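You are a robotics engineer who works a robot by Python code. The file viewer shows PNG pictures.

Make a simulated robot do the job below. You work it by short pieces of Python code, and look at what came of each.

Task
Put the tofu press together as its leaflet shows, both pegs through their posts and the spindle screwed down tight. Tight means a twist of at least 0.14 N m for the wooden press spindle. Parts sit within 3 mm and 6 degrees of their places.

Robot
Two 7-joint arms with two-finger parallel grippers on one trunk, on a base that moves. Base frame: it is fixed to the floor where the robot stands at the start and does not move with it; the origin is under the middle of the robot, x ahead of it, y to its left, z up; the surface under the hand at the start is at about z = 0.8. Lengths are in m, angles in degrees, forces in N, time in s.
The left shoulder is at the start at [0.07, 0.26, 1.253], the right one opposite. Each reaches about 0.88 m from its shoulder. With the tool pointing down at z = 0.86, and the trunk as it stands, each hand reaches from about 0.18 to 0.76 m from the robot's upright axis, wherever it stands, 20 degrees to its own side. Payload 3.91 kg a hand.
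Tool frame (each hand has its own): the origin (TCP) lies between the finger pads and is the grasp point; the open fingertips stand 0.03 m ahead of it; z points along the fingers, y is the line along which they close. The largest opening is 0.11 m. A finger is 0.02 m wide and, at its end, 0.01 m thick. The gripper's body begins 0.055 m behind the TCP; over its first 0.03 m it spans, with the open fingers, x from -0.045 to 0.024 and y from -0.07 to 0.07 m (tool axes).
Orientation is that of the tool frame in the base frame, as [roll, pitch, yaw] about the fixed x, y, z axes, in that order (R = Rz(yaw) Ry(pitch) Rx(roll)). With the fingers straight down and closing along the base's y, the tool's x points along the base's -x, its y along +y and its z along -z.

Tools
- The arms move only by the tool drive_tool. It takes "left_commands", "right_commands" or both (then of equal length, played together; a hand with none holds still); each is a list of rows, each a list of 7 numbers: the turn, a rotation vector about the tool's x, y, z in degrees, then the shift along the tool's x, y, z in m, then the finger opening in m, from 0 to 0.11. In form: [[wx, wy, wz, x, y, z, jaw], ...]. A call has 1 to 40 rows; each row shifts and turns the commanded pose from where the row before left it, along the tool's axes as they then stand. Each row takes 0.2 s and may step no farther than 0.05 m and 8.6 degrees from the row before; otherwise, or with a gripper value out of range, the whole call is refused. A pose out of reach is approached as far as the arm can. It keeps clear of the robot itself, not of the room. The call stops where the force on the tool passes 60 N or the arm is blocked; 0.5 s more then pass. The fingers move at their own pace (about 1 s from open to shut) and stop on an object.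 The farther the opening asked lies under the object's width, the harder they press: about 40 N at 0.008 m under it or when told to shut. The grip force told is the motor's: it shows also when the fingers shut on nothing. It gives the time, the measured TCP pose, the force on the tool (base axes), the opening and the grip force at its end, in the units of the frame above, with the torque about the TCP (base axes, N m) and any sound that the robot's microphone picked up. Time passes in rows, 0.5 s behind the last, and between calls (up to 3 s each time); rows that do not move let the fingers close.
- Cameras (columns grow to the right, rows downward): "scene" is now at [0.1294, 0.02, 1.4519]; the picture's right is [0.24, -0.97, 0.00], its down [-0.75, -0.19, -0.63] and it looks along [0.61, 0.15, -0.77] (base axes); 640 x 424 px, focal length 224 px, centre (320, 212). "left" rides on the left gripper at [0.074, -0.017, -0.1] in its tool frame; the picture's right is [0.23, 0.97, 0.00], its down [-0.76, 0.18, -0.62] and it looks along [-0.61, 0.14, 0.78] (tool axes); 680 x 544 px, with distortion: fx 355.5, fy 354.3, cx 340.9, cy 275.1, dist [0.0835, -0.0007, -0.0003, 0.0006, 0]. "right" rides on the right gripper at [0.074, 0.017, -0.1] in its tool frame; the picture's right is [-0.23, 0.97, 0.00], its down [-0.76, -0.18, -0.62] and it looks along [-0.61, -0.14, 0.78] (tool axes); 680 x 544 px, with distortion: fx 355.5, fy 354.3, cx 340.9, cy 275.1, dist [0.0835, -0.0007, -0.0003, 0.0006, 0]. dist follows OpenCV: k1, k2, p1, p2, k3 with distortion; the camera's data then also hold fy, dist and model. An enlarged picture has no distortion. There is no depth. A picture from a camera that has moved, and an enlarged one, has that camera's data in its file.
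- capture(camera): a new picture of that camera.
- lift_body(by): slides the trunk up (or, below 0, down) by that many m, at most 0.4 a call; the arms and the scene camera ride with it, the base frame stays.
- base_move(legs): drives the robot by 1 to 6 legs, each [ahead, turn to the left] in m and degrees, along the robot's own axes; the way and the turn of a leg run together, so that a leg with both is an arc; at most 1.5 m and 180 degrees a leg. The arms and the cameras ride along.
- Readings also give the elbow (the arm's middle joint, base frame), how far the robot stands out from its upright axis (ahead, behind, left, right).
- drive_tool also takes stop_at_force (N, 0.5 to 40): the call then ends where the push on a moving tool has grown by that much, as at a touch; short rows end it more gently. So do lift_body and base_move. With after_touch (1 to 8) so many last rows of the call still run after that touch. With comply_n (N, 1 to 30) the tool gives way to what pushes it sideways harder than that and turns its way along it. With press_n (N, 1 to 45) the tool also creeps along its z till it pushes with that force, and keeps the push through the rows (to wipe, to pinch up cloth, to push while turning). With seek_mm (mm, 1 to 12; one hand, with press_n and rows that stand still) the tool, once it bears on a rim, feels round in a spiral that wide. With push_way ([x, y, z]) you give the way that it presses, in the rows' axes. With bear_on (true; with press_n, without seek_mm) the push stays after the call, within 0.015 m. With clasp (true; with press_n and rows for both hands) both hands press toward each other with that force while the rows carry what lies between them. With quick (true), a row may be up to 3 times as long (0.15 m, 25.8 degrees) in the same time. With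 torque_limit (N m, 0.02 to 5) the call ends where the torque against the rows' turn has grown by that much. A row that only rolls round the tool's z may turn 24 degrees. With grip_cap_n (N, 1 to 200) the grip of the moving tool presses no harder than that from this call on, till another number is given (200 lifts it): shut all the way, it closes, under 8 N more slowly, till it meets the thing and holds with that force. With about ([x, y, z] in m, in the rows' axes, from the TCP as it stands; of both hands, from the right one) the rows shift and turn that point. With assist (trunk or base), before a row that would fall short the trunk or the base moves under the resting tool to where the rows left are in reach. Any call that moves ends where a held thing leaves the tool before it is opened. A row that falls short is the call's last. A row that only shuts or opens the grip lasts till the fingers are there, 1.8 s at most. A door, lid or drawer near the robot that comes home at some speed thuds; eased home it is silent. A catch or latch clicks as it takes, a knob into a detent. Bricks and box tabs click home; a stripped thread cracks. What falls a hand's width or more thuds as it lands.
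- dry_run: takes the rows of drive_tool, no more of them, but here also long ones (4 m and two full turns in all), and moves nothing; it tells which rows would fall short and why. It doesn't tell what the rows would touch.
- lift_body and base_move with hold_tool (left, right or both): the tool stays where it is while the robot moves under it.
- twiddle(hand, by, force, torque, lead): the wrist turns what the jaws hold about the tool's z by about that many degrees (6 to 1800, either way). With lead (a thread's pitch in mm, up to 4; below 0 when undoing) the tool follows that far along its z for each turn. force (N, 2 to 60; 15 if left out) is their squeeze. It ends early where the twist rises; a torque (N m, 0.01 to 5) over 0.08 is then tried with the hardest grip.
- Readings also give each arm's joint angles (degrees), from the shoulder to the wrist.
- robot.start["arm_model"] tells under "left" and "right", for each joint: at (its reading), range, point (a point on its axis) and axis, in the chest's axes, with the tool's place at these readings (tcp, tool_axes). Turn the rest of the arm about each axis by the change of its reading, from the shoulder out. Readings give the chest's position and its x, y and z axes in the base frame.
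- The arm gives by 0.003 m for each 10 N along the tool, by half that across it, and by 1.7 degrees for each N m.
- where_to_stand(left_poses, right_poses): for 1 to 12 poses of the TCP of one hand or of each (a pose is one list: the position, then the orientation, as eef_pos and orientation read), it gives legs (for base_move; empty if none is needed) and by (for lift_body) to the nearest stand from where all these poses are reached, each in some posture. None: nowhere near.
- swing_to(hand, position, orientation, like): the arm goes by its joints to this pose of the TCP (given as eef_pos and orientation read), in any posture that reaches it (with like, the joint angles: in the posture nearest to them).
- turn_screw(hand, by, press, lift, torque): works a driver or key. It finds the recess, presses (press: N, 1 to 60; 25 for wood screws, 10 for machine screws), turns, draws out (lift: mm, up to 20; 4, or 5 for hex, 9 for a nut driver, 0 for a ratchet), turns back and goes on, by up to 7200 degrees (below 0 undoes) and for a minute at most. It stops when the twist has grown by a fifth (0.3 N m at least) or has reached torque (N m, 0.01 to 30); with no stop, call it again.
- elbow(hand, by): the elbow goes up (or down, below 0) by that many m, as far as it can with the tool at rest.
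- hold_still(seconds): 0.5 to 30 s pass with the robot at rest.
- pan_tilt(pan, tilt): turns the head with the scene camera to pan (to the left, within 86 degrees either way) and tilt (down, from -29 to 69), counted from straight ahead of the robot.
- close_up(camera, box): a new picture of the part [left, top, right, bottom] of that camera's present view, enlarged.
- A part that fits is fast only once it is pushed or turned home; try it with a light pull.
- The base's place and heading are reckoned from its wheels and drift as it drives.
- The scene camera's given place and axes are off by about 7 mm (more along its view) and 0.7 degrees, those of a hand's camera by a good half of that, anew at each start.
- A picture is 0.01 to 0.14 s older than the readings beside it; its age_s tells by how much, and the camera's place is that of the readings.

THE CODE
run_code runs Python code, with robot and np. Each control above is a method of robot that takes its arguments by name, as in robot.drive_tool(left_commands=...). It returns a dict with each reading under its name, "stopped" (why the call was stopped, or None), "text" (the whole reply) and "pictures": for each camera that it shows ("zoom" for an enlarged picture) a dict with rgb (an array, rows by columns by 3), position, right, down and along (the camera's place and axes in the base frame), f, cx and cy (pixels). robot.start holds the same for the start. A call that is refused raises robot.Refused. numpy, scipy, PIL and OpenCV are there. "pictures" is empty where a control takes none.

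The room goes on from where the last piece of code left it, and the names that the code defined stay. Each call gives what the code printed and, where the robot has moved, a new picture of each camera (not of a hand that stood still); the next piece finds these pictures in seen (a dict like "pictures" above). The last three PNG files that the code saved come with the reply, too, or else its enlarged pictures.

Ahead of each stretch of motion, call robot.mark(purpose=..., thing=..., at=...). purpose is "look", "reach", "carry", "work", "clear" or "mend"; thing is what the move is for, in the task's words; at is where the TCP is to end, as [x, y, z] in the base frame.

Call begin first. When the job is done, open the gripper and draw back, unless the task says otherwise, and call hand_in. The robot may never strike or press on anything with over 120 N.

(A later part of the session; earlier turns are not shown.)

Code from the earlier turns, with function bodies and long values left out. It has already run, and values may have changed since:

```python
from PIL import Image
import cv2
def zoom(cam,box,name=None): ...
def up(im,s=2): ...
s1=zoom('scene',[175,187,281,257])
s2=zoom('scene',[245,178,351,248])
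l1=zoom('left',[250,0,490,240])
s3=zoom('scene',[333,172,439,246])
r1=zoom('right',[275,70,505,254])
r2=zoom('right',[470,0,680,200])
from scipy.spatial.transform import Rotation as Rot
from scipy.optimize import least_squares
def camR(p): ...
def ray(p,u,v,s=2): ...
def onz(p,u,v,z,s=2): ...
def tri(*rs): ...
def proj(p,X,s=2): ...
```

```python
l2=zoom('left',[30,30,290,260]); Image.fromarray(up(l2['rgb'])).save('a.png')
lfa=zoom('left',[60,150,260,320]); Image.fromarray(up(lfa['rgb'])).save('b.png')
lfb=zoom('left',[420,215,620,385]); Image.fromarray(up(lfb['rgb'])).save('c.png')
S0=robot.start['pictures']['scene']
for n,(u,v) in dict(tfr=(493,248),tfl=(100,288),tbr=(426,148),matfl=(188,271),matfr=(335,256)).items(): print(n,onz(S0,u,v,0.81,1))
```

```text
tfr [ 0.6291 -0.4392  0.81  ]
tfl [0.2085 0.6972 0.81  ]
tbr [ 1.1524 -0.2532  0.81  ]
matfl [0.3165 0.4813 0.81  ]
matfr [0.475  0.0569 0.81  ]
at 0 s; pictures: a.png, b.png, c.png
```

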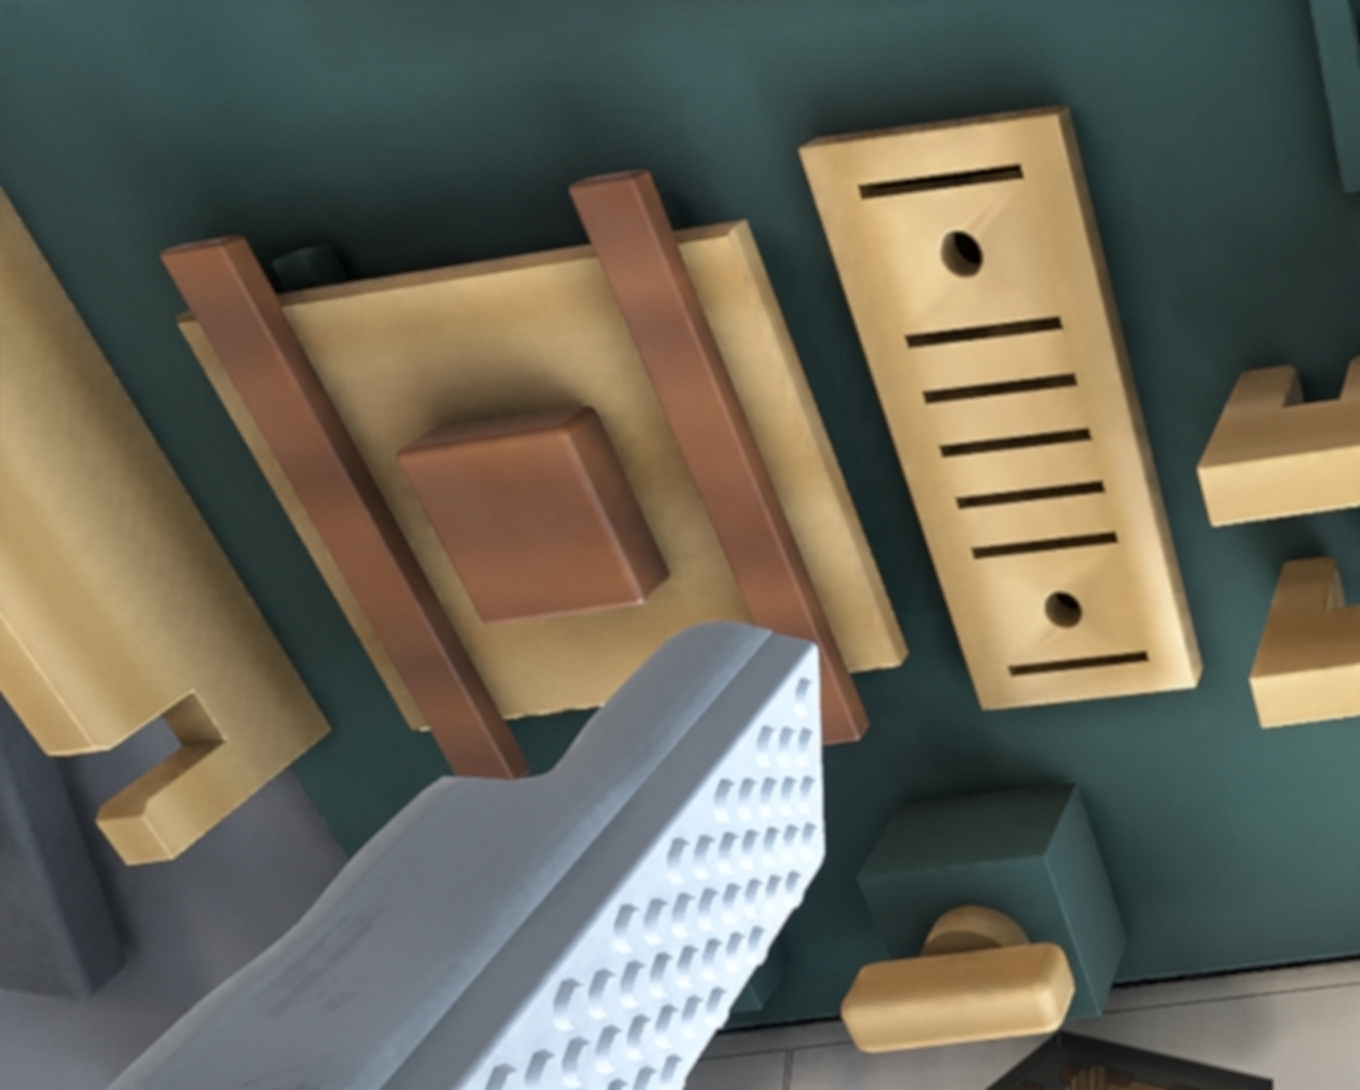

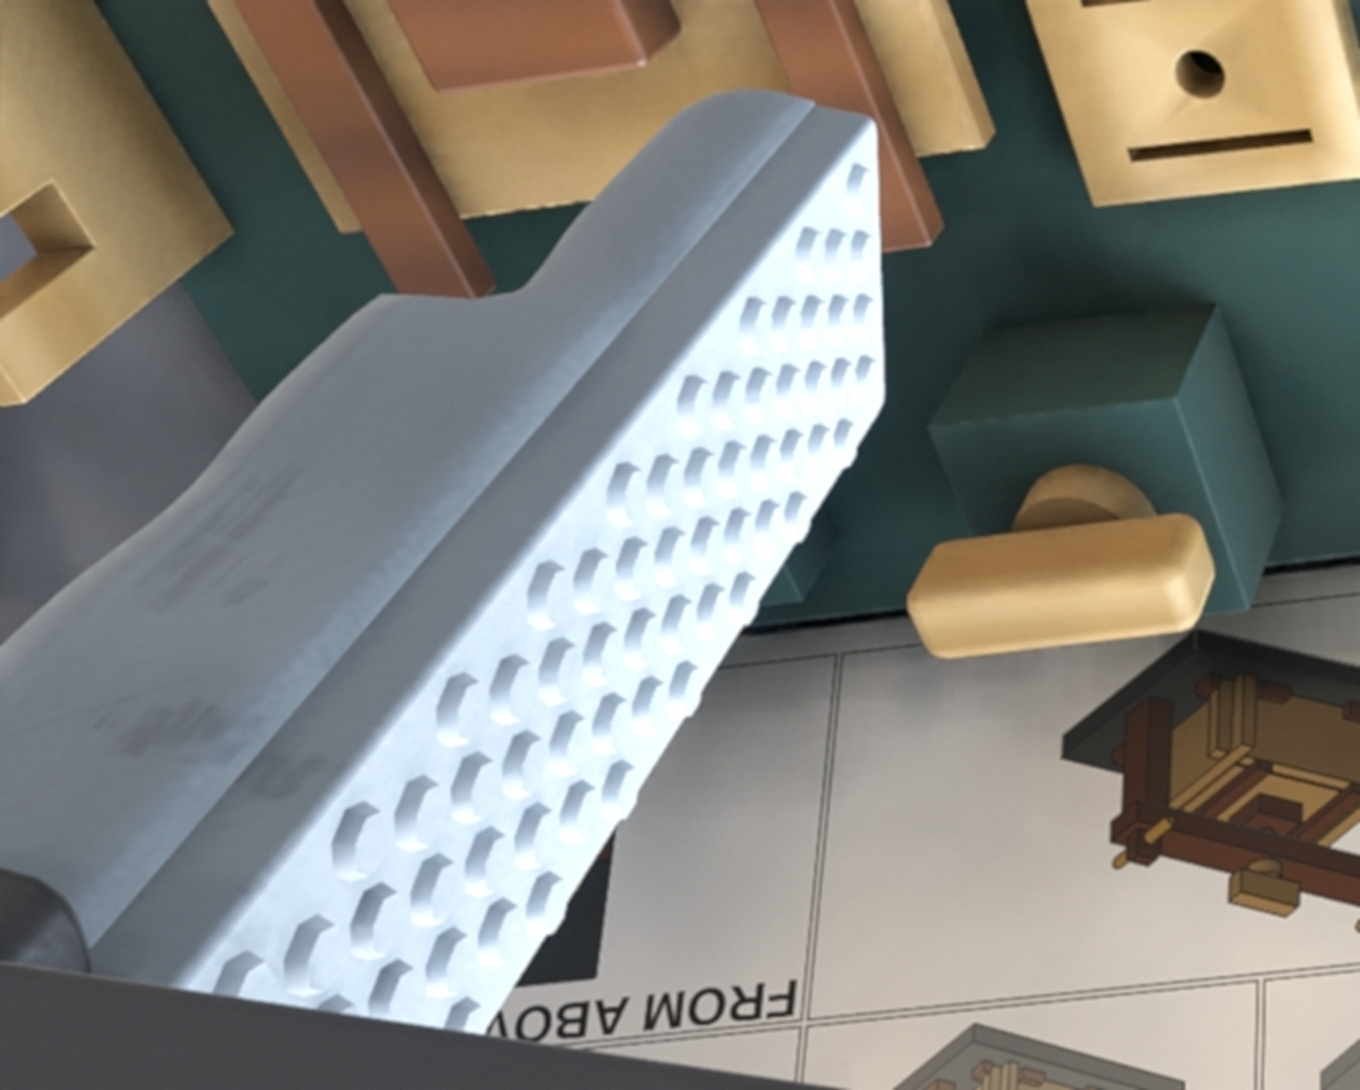

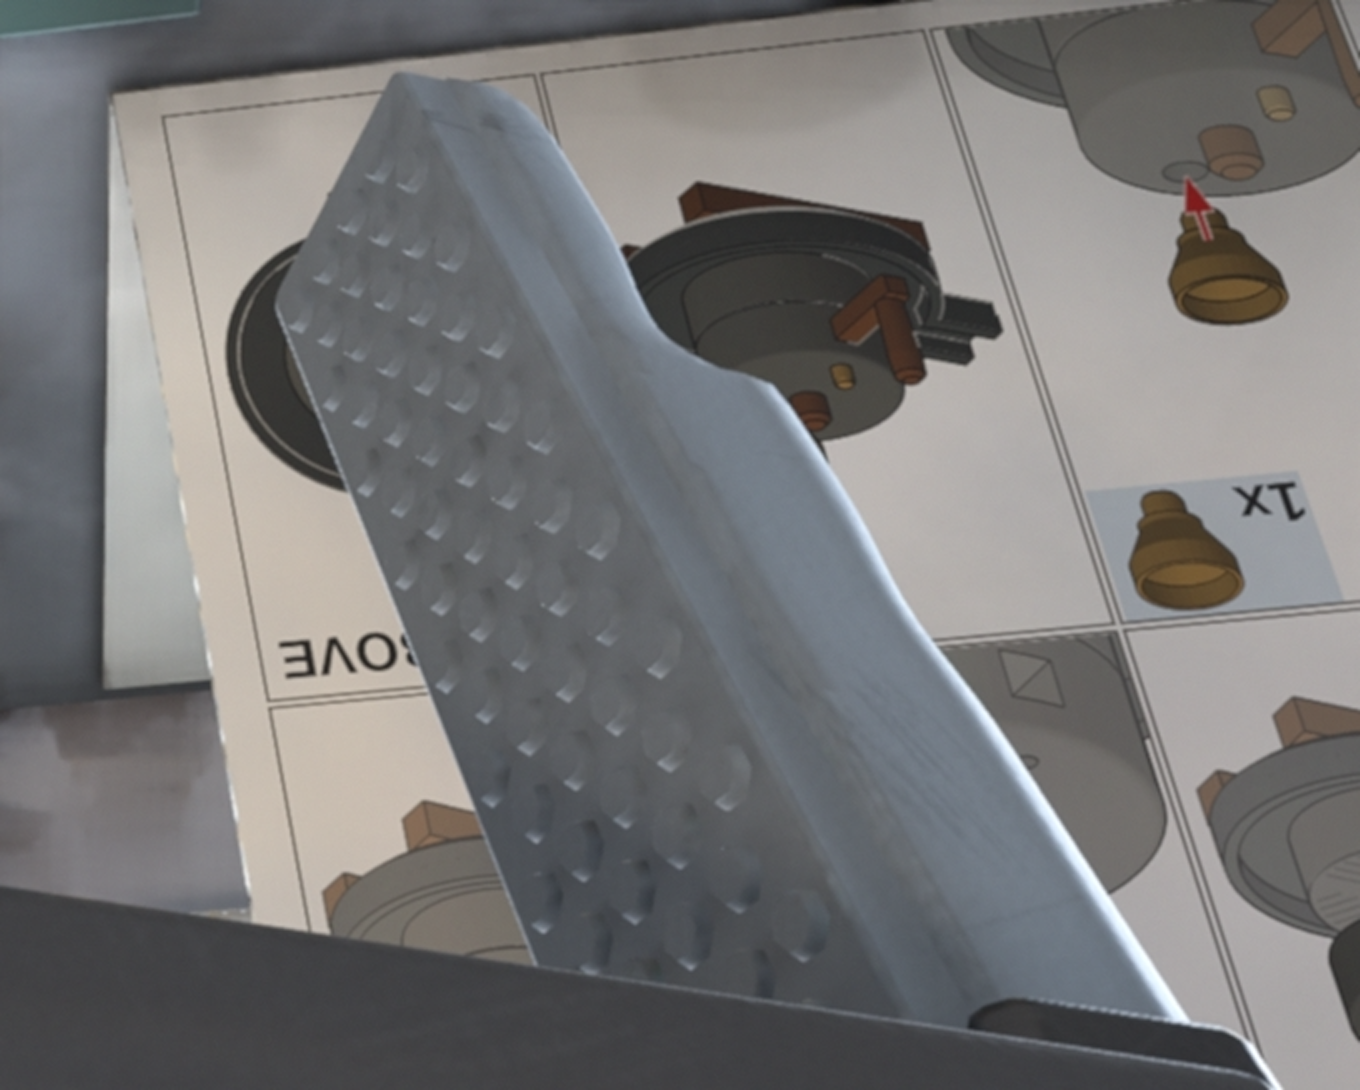

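```python
def Rof(o): return Rot.from_euler('xyz',o,degrees=True).as_matrix()
st=robot.start
print(st['left_eef_pos'],st['left_orientation'])
R0=Rof(st['left_orientation']); 
Rc_nom=R0.T@camR(lfa); print(Rc_nom.T, R0.T@(lfa['position']-st['left_eef_pos']))
tc_nom=np.array([0.074,-0.017,-0.1])
for p,u,v,y in [(lfa,876,120,-.055),(lfa,886,400,-.055),(lfb,397,70,.055),(lfb,275,305,.055),(lfa,185,988,-.055),(lfa,485,1033,-.055),(lfb,538,965,.055),(lfb,912,1018,.055)]:
    o,d=ray(p,u,v); d=R0.T@d; o=tc_nom
    print(o+d*(y-o[1])/d[1])
```

```text
[0.4634, 0.4315, 1.1387] [180.0, 0.0, -180.0]
[[ 0.2269  0.9739  0.0008]
 [-0.7624  0.1782 -0.6221]
 [-0.606   0.1405  0.783 ]] [ 0.0728 -0.0171 -0.1018]
[ 0.0153 -0.055   0.02  ]
[-0.0025 -0.055   0.0209]
[0.0095 0.055  0.0338]
[-0.0104  0.055   0.0336]
[ 0.0148 -0.055  -0.0477]
[-0.0031 -0.055  -0.0318]
[-0.0107  0.055  -0.0244]
[ 0.0093  0.055  -0.042 ]
at 0 s; pictures: none, as the robot has not moved
```

```python
rfa=zoom('right',[90,215,290,385]); Image.fromarray(up(rfa['rgb'])).save('a.png')
rfb=zoom('right',[440,145,640,315]); Image.fromarray(up(rfb['rgb'])).save('b.png')
s4=zoom('scene',[120,105,226,175]); Image.fromarray(up(s4['rgb'])).save('c.png')
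```

```text
at 0 s; pictures: a.png, b.png, c.png
```

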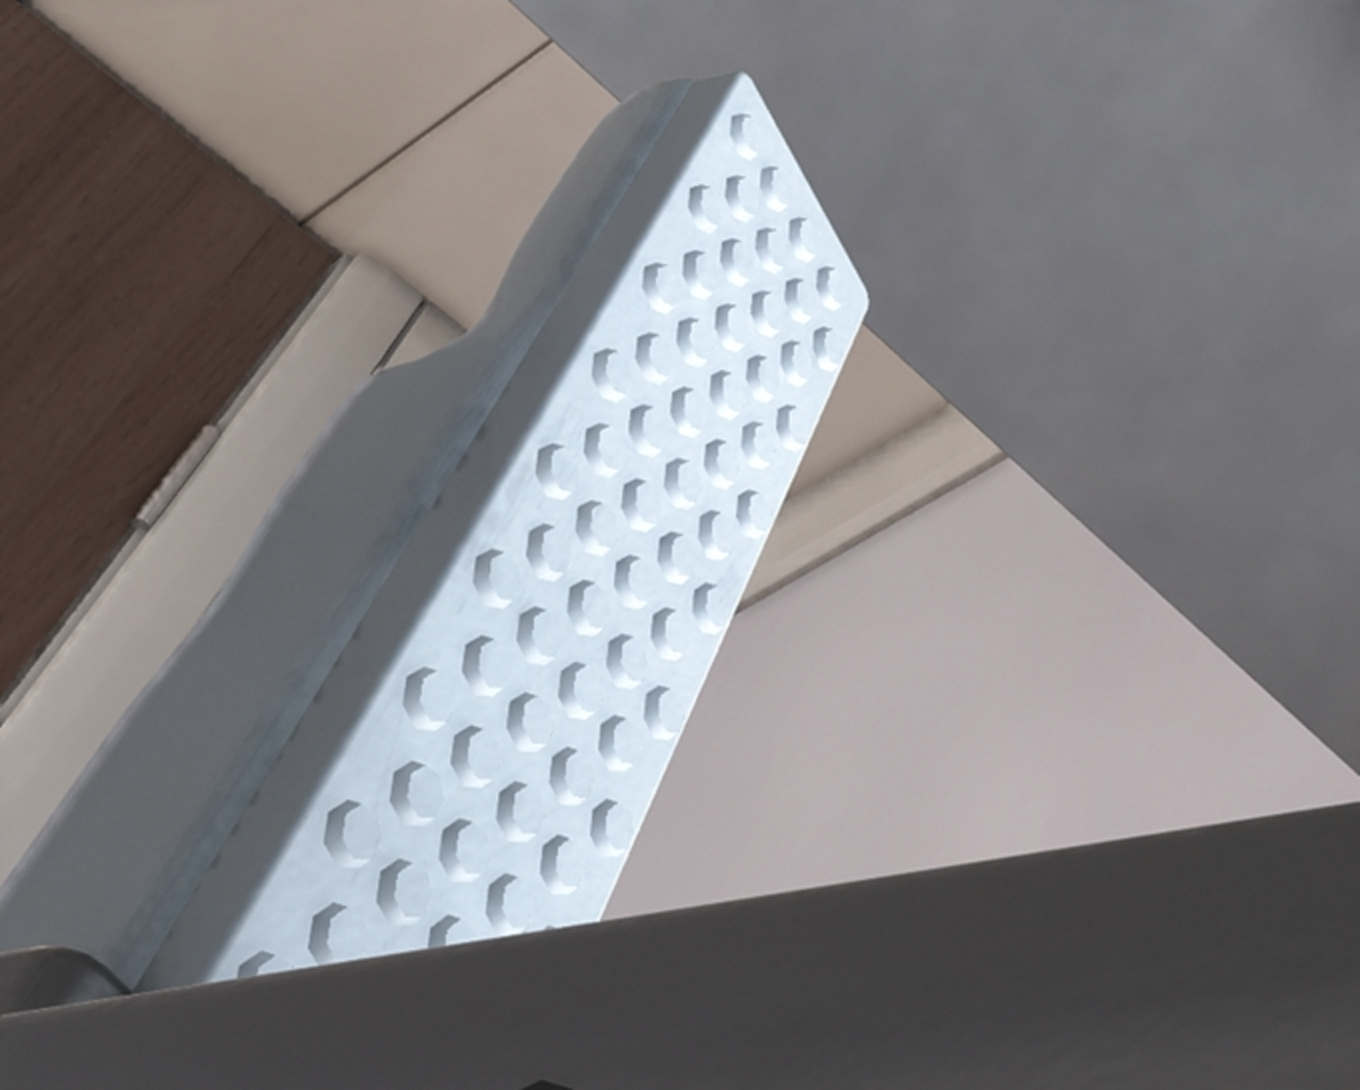

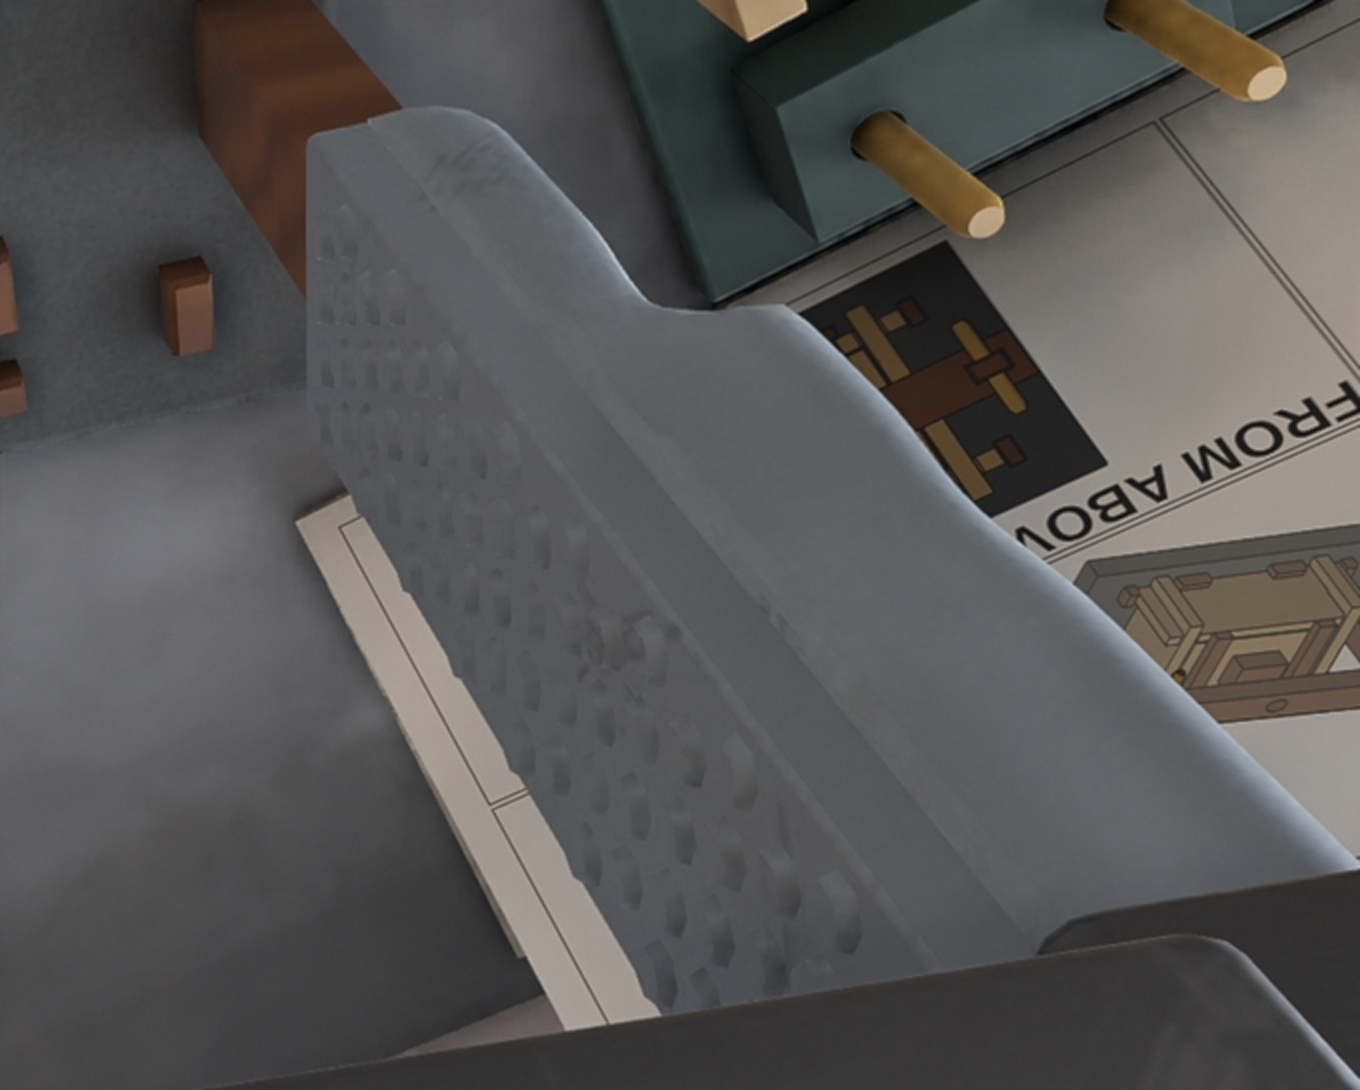

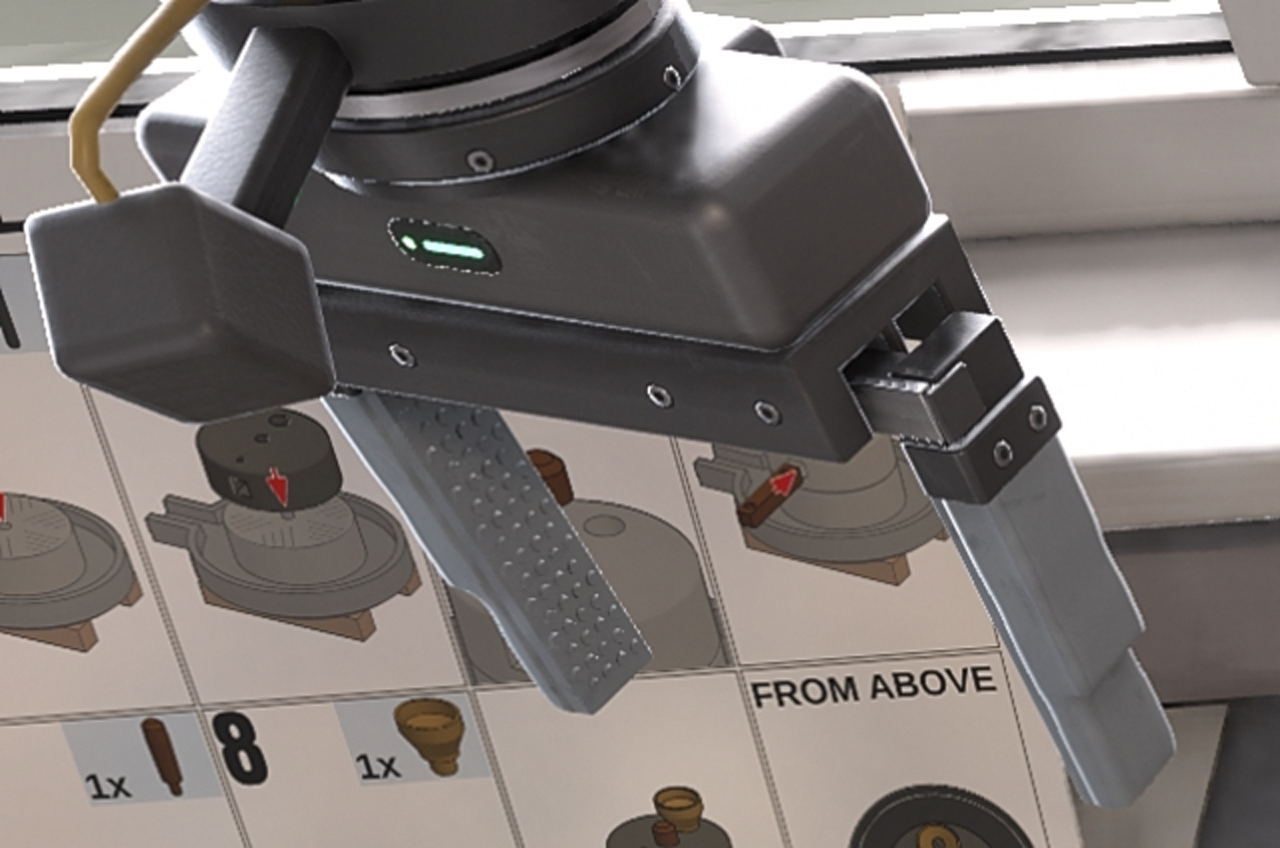

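```python
s5=zoom('scene',[390,85,520,165]); Image.fromarray(up(s5['rgb'])).save('a.png')
s6=zoom('scene',[208,215,314,285]); Image.fromarray(up(s6['rgb'])).save('b.png')
s7=zoom('scene',[300,162,342,190]); Image.fromarray(up(s7['rgb'])).save('c.png')
```

```text
at 0 s; pictures: a.png, b.png, c.png
```

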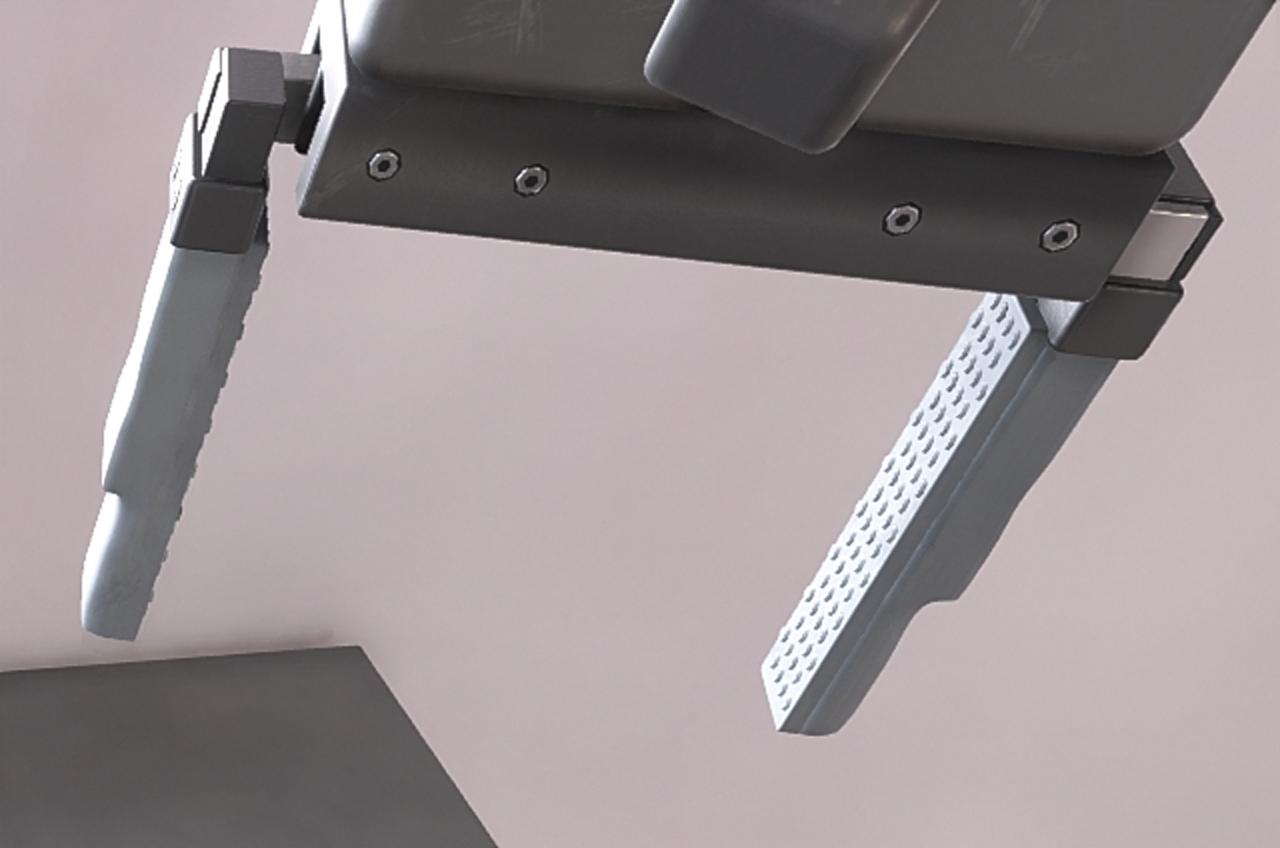

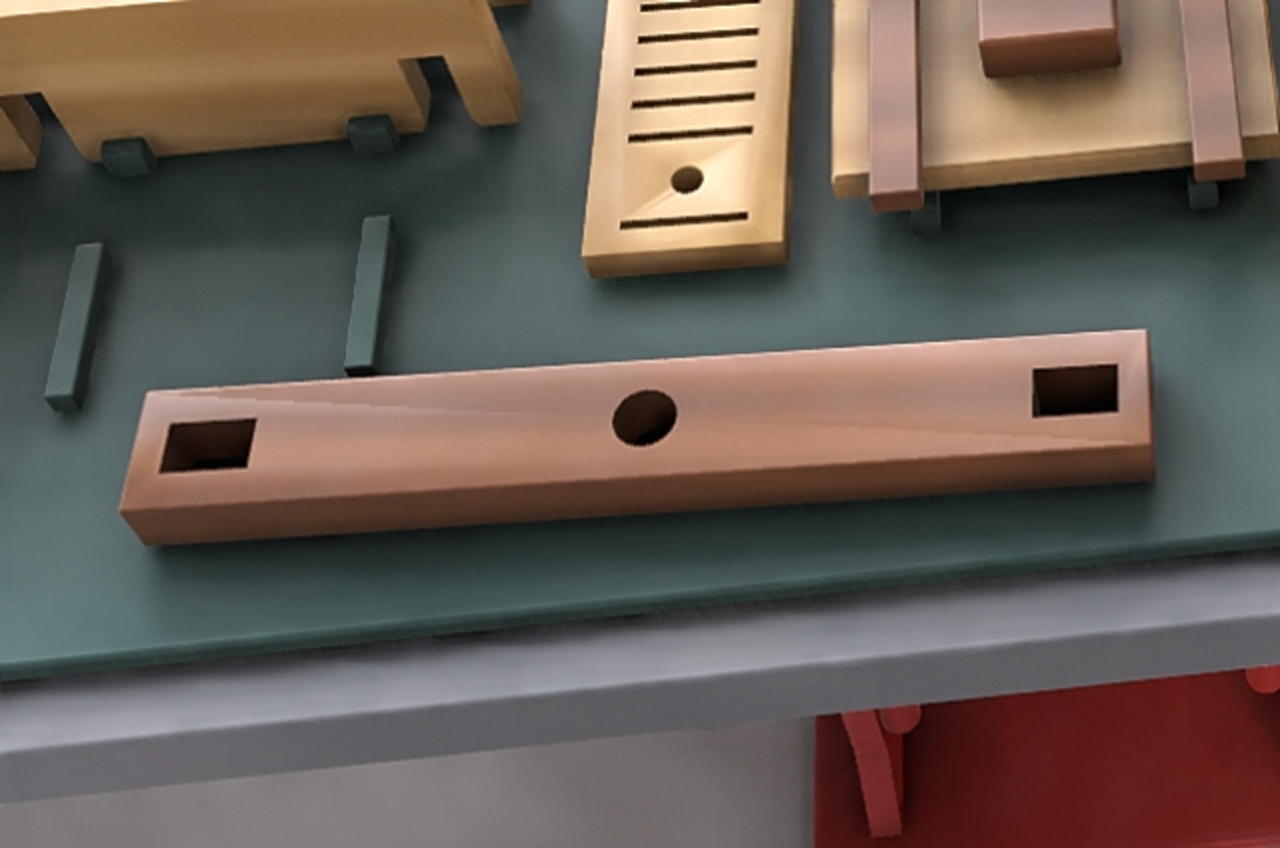

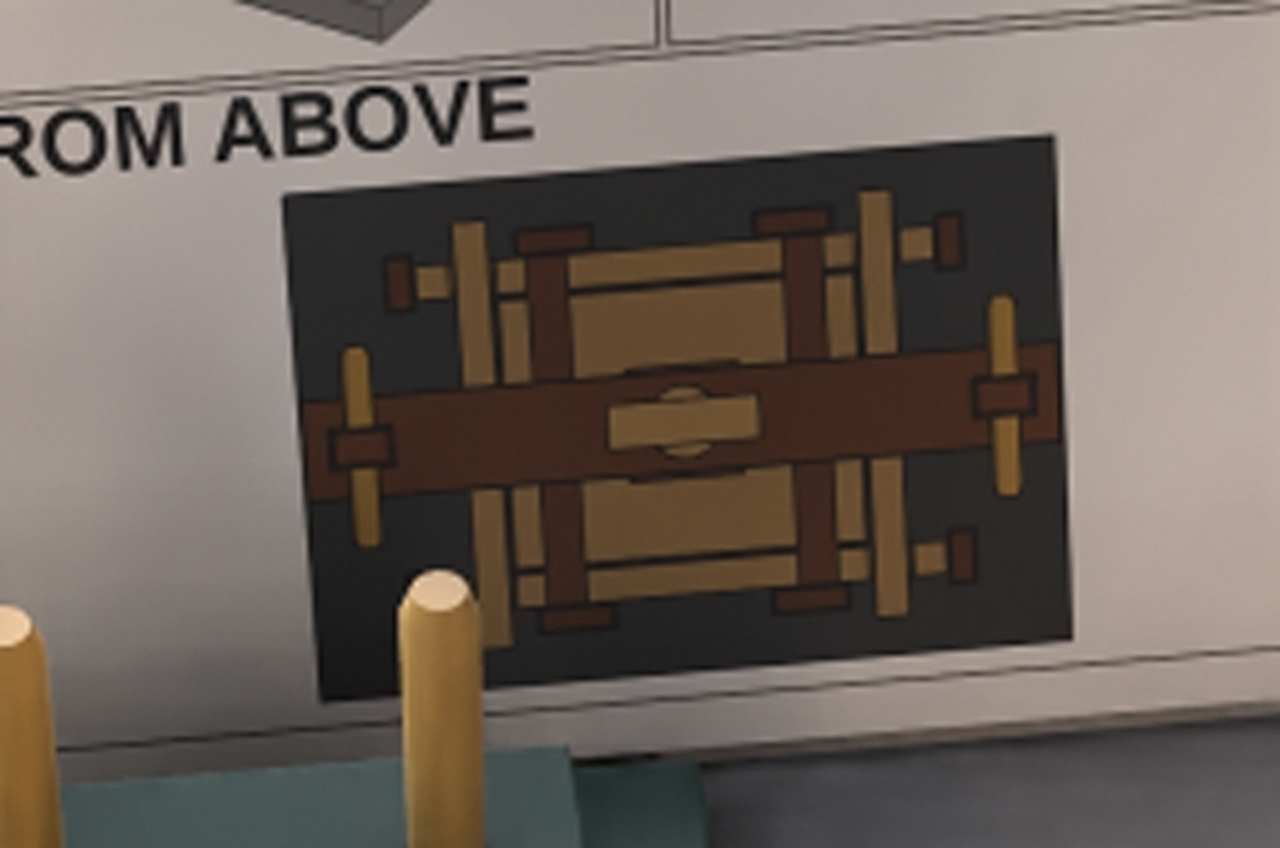

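```python
L0=robot.start['pictures']['left'];Rr0=robot.start['pictures']['right']
world={
'pinL':[('s',s3,436,422),('r',r1,841,581)],'pinR':[('s',s3,694,467),('r',r1,525,656)],
'holeR':[('s',s3,1079,262),('r',r1,205,938)],
'pRfl':[('s',s3,895,565),('r',r1,272,641)],'pRfr':[('s',s3,968,576),('r',r1,190,660)],
'pLfl':[('s',s3,160,436),('r',r1,1179,421)],'pLfr':[('s',s3,229,446),('r',r1,1087,442)],
'pegL':[('s',s2,665,58),('r',r2,1076,832)],'pegR':[('s',s2,838,44),('r',r2,828,954)],
'wR1':[('s',s2,965,196),('r',r2,622,796),('l',l2,128,864)],'wR2':[('s',s2,926,199),('r',r2,672,768),('l',l2,173,859)],
'knobFR':[('s',s2,663,376),('r',r2,968,377),('l',l2,484,621)],'knobFL':[('s',s2,529,386),('r',r2,1162,267),('l',l2,643,602)],
'matR':[('s',s2,942,112),('r',r2,590,1025)],'matL':[('s',s1,402,118),('l',l1,1010,980)],
'e1a':[('s',s1,858,314),('l',l1,231,584)],'e1b':[('s',s1,861,282),('l',l1,243,639)],'e1c':[('s',s1,293,364),('l',l1,968,476)],'e1d':[('s',s1,301,331),('l',l1,968,537)],
'e2a':[('s',s1,873,191),('l',l1,282,787)],'e2b':[('s',s1,875,162),('l',l1,293,835)],'e2c':[('s',s1,328,238),('l',l1,965,695)],'e2d':[('s',s1,336,208),('l',l1,964,747)],
'fhF':[('s',s1,1102,300),('l',l1,99,720)],'fhN':[('s',s1,1085,517),('l',l2,962,253)],
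'fFL':[('s',s1,1016,249),('l',l2,1196,686)],'fFR':[('s',s1,1198,236),('l',l2,982,710)],'fNL':[('s',s1,980,596),('l',l2,1060,113)],'fNR':[('s',s1,1183,580),('l',l2,800,149)],
'batRF1':[('s',s2,761,277),('r',r2,830,623)],'batRF2':[('s',s2,718,280),('r',r2,887,594)],
'batLF1':[('s',s2,466,304),('r',r2,1258,388)],'batLF2':[('s',s2,421,307),('r',r2,1327,352),('l',l2,860,739)],
'batRN1':[('s',s2,796,608),('r',r2,697,104),('l',l2,163,258)],'batRN2':[('s',s2,748,612),('r',r2,770,62),('l',l2,226,248)],
'batLN1':[('s',s2,473,638),('l',l2,570,189)],'batLN2':[('s',s2,423,642),('l',l2,638,178)],
'wL1':[('s',s1,273,148),('l',l1,1063,842)],'wL2':[('s',s1,314,145),('l',l1,1012,848)],
}
# tool points: (hand, name-> tool coords fn, observations)
def toolpt(n,g,op=0.11):
    w,zt,dy,xs,zs,y1,y2=g
    if n[0]=='f':
        sy=1 if n[1]=='+' else -1; sx=1 if n[2]=='+' else -1
        return np.array([sx*w,sy*(op/2+dy),zt])
    sy=1 if n[1]=='+' else -1
    return np.array([xs,sy*(y1 if n[2]=='1' else y2),zs])
tobs=[('l','f-+','l',lfa,876,118,2),('l','f--','l',lfa,886,402,2),('l','f++','l',lfb,397,68,2),('l','f+-','l',lfb,274,305,2),
('r','f-+','r',rfa,745,68,2),('r','f--','r',rfa,871,300,2),('r','f++','r',rfb,306,136,2),('r','f+-','r',rfb,308,425,2),
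('l','f++','s',s4,592,715,2),('l','f+-','s',s4,654,655,2),
('r','f-+','s',s5,779,732,2),('r','f--','s',s5,761,668,2),('r','f++','s',s5,136,641,2),
('r','s+2','s',s5,383,165,2),('r','s+1','s',s5,531,180,2),('r','s-1','s',s5,902,219,2),('r','s-2','s',s5,1060,236,2),
('l','s+1','s',s4,402,356,2),('l','s-1','s',s4,659,395,2),('l','s-2','s',s4,768,413,2),
('l','s-2','l',L0,52,346,1),('l','s-1','l',L0,203,363,1),('l','s+1','l',L0,494,404,1),('l','s+2','l',L0,605,421,1),
('r','s-2','r',Rr0,55,415,1),('r','s-1','r',Rr0,163,397,1),('r','s+1','r',Rr0,449,355,1),('r','s+2','r',Rr0,594,337,1)]
def corr(p,c):
    R=camR(p); q=dict(p); q['position']=p['position']+R@c[3:]; R2=R@Rot.from_rotvec(c[:3]).as_matrix()
    q['right'],q['down'],q['along']=R2.T; return q
names=list(world)
X0=np.array([tri(*[ray(p,u,v) for _,p,u,v in world[n]])[0] for n in names])
TP={'l':(L0['position']-R0@tc_nom,R0),'r':(Rr0['position']-R0@np.array([.074,.017,-.1]),R0)}
g0=np.array([.0098,.03,0,.014,-.06,.03,.052])
lev=[['pinL','pinR'],['pRfl','pRfr','pLfl','pLfr'],['pegL','pegR'],['wR1','wR2','wL1','wL2','e1a','e1b','e1c','e1d','e2a','e2b','e2c','e2d'],['matR','matL'],['fhF','fhN','fFL','fFR','fNL','fNR'],[n for n in names if n[:3]=='bat']]
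def res(x):
    C={'s':x[0:6],'l':x[6:12],'r':x[12:18]};g=x[18:25];X=x[25:].reshape(-1,3);r=[]
    for n,P in zip(names,X):
        for c,p,u,v in world[n]: r+=list((proj(corr(p,C[c]),P)[0]-[u,v])/1.5)
    for h,n,c,p,u,v,s in tobs:
        P=TP[h][0]+TP[h][1]@toolpt(n,g); r+=list((proj(corr(p,C[c]),P,s)[0]-[u,v])/(3 if s==2 else 1.5))
    for c,k in (('s',1),('l',.55),('r',.55)): r+=list(C[c][:3]/np.radians(.7*k))+list(C[c][3:]/(.007*k))
    r+=list((g-g0)/[.0005,.001,.0007,.01,.01,.01,.01])
    for l in lev:
        z=np.array([X[names.index(n),2] for n in l]); r+=list((z-z.mean())/.0004)
    return np.array(r)
sol=least_squares(res,np.r_[np.zeros(18),g0,X0.ravel()],x_scale=1e-3)
x=sol.x;print(np.sqrt(np.mean(sol.fun**2)),np.abs(sol.fun).max())
sd=np.sqrt(np.diag(np.linalg.inv(sol.jac.T@sol.jac)))
for i,c in enumerate('slr'): print(c,np.degrees(x[6*i:6*i+3]),x[6*i+3:6*i+6],'sd',np.degrees(sd[6*i:6*i+3]),sd[6*i+3:6*i+6])
print(x[18:25],sd[18:25])
W=dict(zip(names,x[25:].reshape(-1,3)))
for n,s_ in zip(names,sd[25:].reshape(-1,3)): print(n,W[n],s_)
C0={'s':x[0:6].copy(),'l':x[6:12].copy(),'r':x[12:18].copy()};g1=x[18:25].copy()
```

```text
0.4144288306857943 1.652138160597815
s [-0.7467 -0.2714  0.0742] [-0.0033 -0.0049 -0.01  ] sd [0.1392 0.0551 0.0432] [0.0007 0.0013 0.0009]
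l [-0.3595 -0.2874  0.2315] [0.0029 0.0005 0.0007] sd [0.1448 0.0704 0.0602] [0.0002 0.0007 0.0008]
r [ 0.1775 -0.2984 -0.0424] [0.0024 0.002  0.0001] sd [0.1352 0.0617 0.0511] [0.0002 0.0007 0.0008]
[ 0.0097  0.0303  0.0007  0.023  -0.0637  0.0252  0.046 ] [0.0001 0.0009 0.0002 0.0003 0.001  0.0001 0.0002]
pinL [ 0.6653 -0.0183  0.8371] [0.0014 0.0004 0.0019]
pinR [ 0.6668 -0.0981  0.837 ] [0.0014 0.0005 0.0019]
holeR [ 0.6614 -0.1719  0.9547] [0.0015 0.0006 0.002 ]
pRfl [ 0.6525 -0.1616  0.8261] [0.0013 0.0005 0.0017]
pRfr [ 0.6529 -0.1834  0.8262] [0.0014 0.0006 0.0017]
pLfl [0.6484 0.0661 0.8262] [0.0012 0.0004 0.0017]
pLfr [0.6487 0.0443 0.8264] [0.0012 0.0004 0.0017]
pegL [0.6929 0.2445 0.8805] [0.0012 0.0007 0.0016]
pegR [0.7119 0.194  0.8803] [0.0012 0.0006 0.0016]
wR1 [0.6608 0.1419 0.8785] [0.001  0.0004 0.0013]
wR2 [0.6569 0.1525 0.8784] [0.001  0.0004 0.0013]
knobFR [0.595  0.2174 0.8504] [0.0009 0.0004 0.0013]
knobFL [0.5824 0.2535 0.8497] [0.0009 0.0004 0.0013]
matR [0.7607 0.1728 0.8089] [0.0016 0.0007 0.002 ]
matL [0.5999 0.6014 0.8089] [0.0012 0.0012 0.002 ]
e1a [0.5145 0.3775 0.8784] [0.0007 0.0004 0.0013]
e1b [0.5252 0.3813 0.8786] [0.0007 0.0004 0.0013]
e1c [0.4609 0.519  0.8786] [0.0006 0.0006 0.0013]
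e1d [0.4718 0.5234 0.8785] [0.0007 0.0006 0.0013]
e2a [0.5566 0.3933 0.8784] [0.0008 0.0004 0.0013]
e2b [0.5672 0.3974 0.8785] [0.0008 0.0005 0.0013]
e2c [0.5029 0.535  0.8786] [0.0007 0.0006 0.0013]
e2d [0.5138 0.5391 0.8785] [0.0007 0.0007 0.0013]
fhF [0.5755 0.3422 0.8205] [0.001  0.0005 0.0013]
fhN [0.5    0.316  0.8206] [0.0009 0.0004 0.0013]
fFL [0.5882 0.3763 0.8204] [0.001  0.0005 0.0013]
fFR [0.6068 0.3235 0.8204] [0.001  0.0005 0.0013]
fNL [0.4686 0.335  0.8202] [0.0008 0.0004 0.0013]
fNR [0.4875 0.2818 0.8201] [0.0009 0.0004 0.0013]
batRF1 [0.6467 0.2027 0.8408] [0.0011 0.0005 0.0013]
batRF2 [0.6428 0.2148 0.8407] [0.0011 0.0005 0.0013]
batLF1 [0.6152 0.2865 0.8406] [0.001  0.0006 0.0013]
batLF2 [0.6109 0.299  0.8407] [0.001  0.0004 0.0013]
batRN1 [0.532  0.1588 0.8406] [0.0009 0.0003 0.0013]
batRN2 [0.5275 0.1719 0.8407] [0.0009 0.0003 0.0013]
batLN1 [0.5003 0.2428 0.8407] [0.0009 0.0004 0.0013]
batLN2 [0.4955 0.2561 0.8406] [0.0008 0.0004 0.0013]
wL1 [0.5298 0.5697 0.8786] [0.0008 0.0007 0.0013]
wL2 [0.5338 0.5588 0.8785] [0.0008 0.0007 0.0013]
at 0 s; pictures: none, as the robot has not moved
```

```python
S1,S2,S3,S6=[corr(p,C0['s']) for p in (s1,s2,s3,s6)]
L1,L2=[corr(p,C0['l']) for p in (l1,l2)]; R1,R2=[corr(p,C0['r']) for p in (r1,r2)]
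def Rz(a): return Rot.from_euler('z',a,degrees=True).as_matrix()
def ang(v): return np.degrees(np.arctan2(v[1],v[0]))
pc=(W['pinL']+W['pinR'])/2; pa=ang(W['pLfl']+W['pLfr']-W['pRfl']-W['pRfr'])-90; pc[2]=.8262
print('press',pc,pa)
def P_(X): return np.round(Rz(-pa)@(X-pc)*1000,1)
for n in ['pinL','pinR','holeR','pRfl','pRfr','pLfl','pLfr']: print(n,P_(W[n]))
def t2(a,b): X,e=tri(ray(S3,*a),ray(R1,*b)); return P_(X),e
print('inner cleat near-left top corners',t2((376,487),(890,449)),t2((463,500),(782,475)),t2((367,535),(879,366)),t2((456,549),(768,394)))
print('inner near-left bottom',t2((363,557),(877,353)),t2((456,571),(759,383)))
print('outer near-left top',t2((364,572),(876,307)),t2((454,587),(759,338)),t2((359,592),(870,270)),t2((450,607),(753,303)))
print('outer near-left bottom',t2((355,616),(865,256)),t2((449,631),(745,289)))
print('inner far-right top',t2((661,345),(605,814)),t2((747,357),(509,835)),t2((658,390),(595,750)),t2((746,402),(495,772)))
print('inner far-right bot',t2((652,412),(591,731)),t2((740,426),(488,753)))
print('outer far-right top',t2((665,295),(621,885)),t2((750,309),(526,905)),t2((663,311),(616,859)),t2((749,323),(520,881)))
print('outer far-right bot',t2((657,337),(613,840)),t2((743,349),(515,860)))
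print('end cleat near-right top',t2((869,618),(270,535)),t2((899,621),(242,540)),t2((869,668),(248,457)),t2((901,672),(218,463)))
print('end cleat near-right bot',t2((856,690),(257,441)),t2((891,696),(217,450)))
print('shoulder R',t2((1004,357),(248,834)),t2((1086,364),(157,851)))
print('tenon R root',t2((1008,319),(258,871)),t2((1086,331),(169,888)))
print('tenon R top',t2((1062,182),(262,1020)),t2((1135,193),(173,1037)),t2((1062,211),(253,972)),t2((1138,222),(162,990)))
print('base top corners',P_(onz(S3,90,612,.8262)),P_(onz(S3,1002,778,.8262)),P_(onz(R1,275,992,.8262)))
ma=ang(W['matL']-W['matR'])-90; print('mat angle',ma)
mo=(W['fhF']+W['fhN'])/2; mo[2]=.8085
def M_(X): return np.round(Rz(-ma)@(X-mo)*1000,1)
for n in names[7:]: print(n,M_(W[n]))
X,e=tri(ray(S2,386,627),ray(L2,730,236));print('lid NL top',M_(X),e); zl=X[2]
for uv in [(388,365),(804,327),(834,578)]: print('lid',M_(onz(S2,*uv,zl)))
print('lid NL bot',M_(tri(ray(S2,389,646),ray(L2,746,221))[0]))
print('knob',[M_(onz(S2,*uv,.8505)) for uv in [(529,385),(664,375),(671,476),(532,487)]])
print('spindle handle',M_(tri(ray(S2,360,80),ray(L2,950,1017))[0]))
print('wall R',[M_(onz(S2,*uv,.8785)) for uv in [(928,228),(969,225),(937,270),(977,267),(998,626),(1040,623),(1004,682),(1050,678),(1010,718),(1056,714)]])
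print('wall L',[M_(onz(S1,*uv,.8785)) for uv in [(264,180),(305,176),(251,223),(292,220),(133,593),(180,589),(115,649),(163,645),(102,689),(150,684)]])
print('beam bot',[M_(onz(S6,*uv,.8085)) for uv in [(144,546),(1154,480)]])
for z in (.8265,.8285,.8305): print('beam',[M_(onz(S6,*uv,z)) for uv in [(119,511),(1151,444),(1146,329),(147,392),(644,418),(171,423),(257,418),(247,467),(160,473),(1032,368),(1117,364),(1117,411),(1033,417)]])
S0c=corr(S0,C0['s'])
for n,(u,v) in dict(tfr=(493,248),tfl=(100,288)).items(): print(n,onz(S0c,u,v,0.804,1))
print([onz(S6,*uv,.804) for uv in [(0,755),(1280,612)]])
```

```text
press [ 0.666  -0.0582  0.8262] 1.0621831164700808
pinL [ 0.  39.9 10.9]
pinR [ -0.  -39.9  10.8]
holeR [  -6.7 -113.7  128.5]
pRfl [ -15.4 -103.1   -0.1]
pRfr [ -15.4 -124.9    0. ]
pLfl [-15.4 124.6  -0. ]
pLfr [-15.5 102.7   0.2]
inner cleat near-left top corners (array([-29.3,  55.4,   9.9]), [0.2, 0.2]) (array([-30.6,  29.2,  12.8]), [0.0, 0.0]) (array([-49.1,  55.5,  10.2]), [0.8, 0.8]) (array([-50.1,  29.1,  12.7]), [0.5, 0.5])
inner near-left bottom (array([-48.9,  55.9,  -0.4]), [0.1, 0.1]) (array([-49.6,  27.8,   1.7]), [0.1, 0.1])
outer near-left top (array([-62.8,  55.5,  10.4]), [0.0, 0.0]) (array([-62.7,  28.6,  10.8]), [0.0, 0.0]) (array([-71. ,  55.6,  10.5]), [0.6, 0.6]) (array([-70.6,  28.7,  10.8]), [0.4, 0.4])
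outer near-left bottom (array([-71.1,  55.8,  -1.1]), [0.1, 0.1]) (array([-71.1,  27.7,  -0. ]), [0.2, 0.2])
inner far-right top (array([ 49.9, -28.4,   9.3]), [0.5, 0.5]) (array([ 47.7, -54.5,  12.8]), [0.2, 0.2]) (array([ 30.7, -27.8,   9.2]), [0.0, 0.0]) (array([ 28.7, -54.4,  12.7]), [0.0, 0.0])
inner far-right bot (array([ 30.1, -28.2,  -0.9]), [0.1, 0.1]) (array([ 28.9, -55.7,   0.6]), [0.2, 0.2])
outer far-right top (array([ 71.6, -28.4,  10.1]), [0.3, 0.3]) (array([ 70.5, -55. ,  11.4]), [0.1, 0.1]) (array([ 62.6, -27.9,  11.8]), [0.5, 0.5]) (array([ 61.3, -54.5,  14.2]), [0.3, 0.3])
outer far-right bot (array([ 64.1, -28.6,  -2.1]), [0.1, 0.1]) (array([ 61.8, -55.7,   1.4]), [0.1, 0.1])
end cleat near-right top (array([-44.9, -93.6,   8.3]), [0.7, 0.7]) (array([ -46.9, -100.5,   12.2]), [0.1, 0.1]) (array([-65.4, -92.8,  11.1]), [0.8, 0.8]) (array([ -66.9, -100.3,   14.3]), [0.1, 0.1])
end cleat near-right bot (array([-64.8, -92. ,  -1.2]), [0.2, 0.2]) (array([ -65.4, -101.9,   -0.2]), [0.3, 0.3])
shoulder R (array([  -9.2, -106. ,   90.6]), [0.3, 0.3]) (array([ -13.6, -125.5,   97.6]), [0.2, 0.2])
tenon R root (array([  -5.3, -103.9,  101.7]), [0.0, 0.0]) (array([  -7.1, -124. ,  103.6]), [0.0, 0.0])
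tenon R top (array([   6.8, -104.5,  143.7]), [0.2, 0.2]) (array([   6.1, -123.4,  144.4]), [0.3, 0.3]) (array([  -6.2, -102.8,  145.5]), [0.6, 0.6]) (array([  -7.1, -121.9,  146.5]), [0.3, 0.3])
base top corners [-88.4 134.    0. ] [ -87.3 -132.3    0. ] [  87.7 -132.2    0. ]
mat angle 20.56445119201051
pegL [ 115.6 -133.7   72. ]
pegR [ 115.6 -187.7   71.8]
wR1 [  49.4 -218.5   70. ]
wR2 [  49.5 -207.2   69.9]
knobFR [  14.4 -124.7   41.9]
knobFL [ 15.3 -86.5  41.2]
matR [ 153.8 -224.7    0.4]
matL [153.8 233.1   0.4]
e1a [-4.8 53.4 69.9]
e1b [ 6.6 53.3 70.1]
e1c [ -5.2 204.8  70.1]
e1d [  6.5 205.1  70. ]
e2a [40.1 53.5 69.9]
e2b [51.5 53.6 70. ]
e2c [ 39.7 205.   70.1]
e2d [ 51.3 205.   70. ]
fhF [39.9 -1.  12. ]
fhN [-39.9   1.   12.1]
fFL [63.8 26.4 11.9]
fFR [ 62.7 -29.5  11.9]
fNL [-62.7  29.8  11.7]
fNR [-63.7 -26.7  11.6]
batRF1 [  57.6 -156.7   32.3]
batRF2 [  58.2 -144.    32.2]
batLF1 [ 57.6 -67.2  32.1]
batLF2 [ 57.9 -53.9  32.2]
batRN1 [ -65.2 -157.5   32.1]
batRN2 [ -64.9 -143.6   32.2]
batLN1 [-65.4 -67.7  32.2]
batLN2 [-65.2 -53.5  32.1]
wL1 [ 77.1 228.   70.1]
wL2 [ 77.  216.4  70. ]
lid NL top [-52.  -42.6  23.1] [0.6, 0.6]
lid [ 43.7 -42.2  23.1]
lid [  44.2 -168.8   23.1]
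lid [ -50.2 -169.    23.1]
lid NL bot [-52.9 -41.9  14.5]
knob [array([ 15.2, -86.2,  42. ]), array([  14.4, -125.6,   42. ]), array([ -22.9, -125.5,   42. ]), array([-22.3, -86.1,  42. ])]
spindle handle [115.6 -40.6  72.8]
wall R [array([  37.9, -206.2,   70. ]), array([  37.7, -218.2,   70. ]), array([  21.3, -206.9,   70. ]), array([  21.1, -218.5,   70. ]), array([-103.2, -207.9,   70. ]), array([-103.5, -218.9,   70. ]), array([-120.5, -207.1,   70. ]), array([-120.6, -219. ,   70. ]), array([-131.4, -207.2,   70. ]), array([-131.5, -218.9,   70. ])]
wall L [array([ 64.7, 228. ,  70. ]), array([ 64.9, 216.6,  70. ]), array([ 48.4, 227.9,  70. ]), array([ 48.2, 216.6,  70. ]), array([-76.1, 229.1,  70. ]), array([-76.3, 217.5,  70. ]), array([-92.8, 229.3,  70. ]), array([-93. , 217.6,  70. ]), array([-104.4,  229.5,   70. ]), array([-104.3,  218. ,   70. ])]
beam bot [array([-132.8,  142. ,    0. ]), array([-143.9, -125.2,    0. ])]
beam [array([-131.8,  142.2,   18. ]), array([-142.9, -125.5,   18. ]), array([-107.7, -126.5,   18. ]), array([-96.6, 140.8,  18. ]), array([-119.8,    7.9,   18. ]), array([-106.9,  132.9,   18. ]), array([-108. ,  110.4,   18. ]), array([-122.5,  110.9,   18. ]), array([-121.7,  133.4,   18. ]), array([-116.4,  -95.2,   18. ]), array([-117.7, -118. ,   18. ]), array([-132.1, -117.2,   18. ]), array([-131.3,  -94.9,   18. ])]
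beam [array([-132.9,  141.4,   20. ]), array([-144. , -125.6,   20. ]), array([-109. , -126.5,   20. ]), array([-97.8, 139.9,  20. ]), array([-120.9,    7.5,   20. ]), array([-108.1,  132. ,   20. ]), array([-109.2,  109.6,   20. ]), array([-123.7,  110.1,   20. ]), array([-122.9,  132.6,   20. ]), array([-117.5,  -95.4,   20. ]), array([-118.9, -118.1,   20. ]), array([-133.2, -117.3,   20. ]), array([-132.4,  -95. ,   20. ])]
beam [array([-134. ,  140.5,   22. ]), array([-145.1, -125.6,   22. ]), array([-110.2, -126.6,   22. ]), array([-99.1, 139. ,  22. ]), array([-122.1,    7. ,   22. ]), array([-109.3,  131.2,   22. ]), array([-110.4,  108.8,   22. ]), array([-124.9,  109.4,   22. ]), array([-124.1,  131.7,   22. ]), array([-118.7,  -95.5,   22. ]), array([-120.1, -118.2,   22. ]), array([-134.3, -117.4,   22. ]), array([-133.6,  -95.2,   22. ])]
tfr [ 0.625  -0.4416  0.804 ]
tfl [0.1969 0.7183 0.804 ]
[array([0.3042, 0.4238, 0.804 ]), array([0.4204, 0.1193, 0.804 ])]
at 0 s; pictures: none, as the robot has not moved
```

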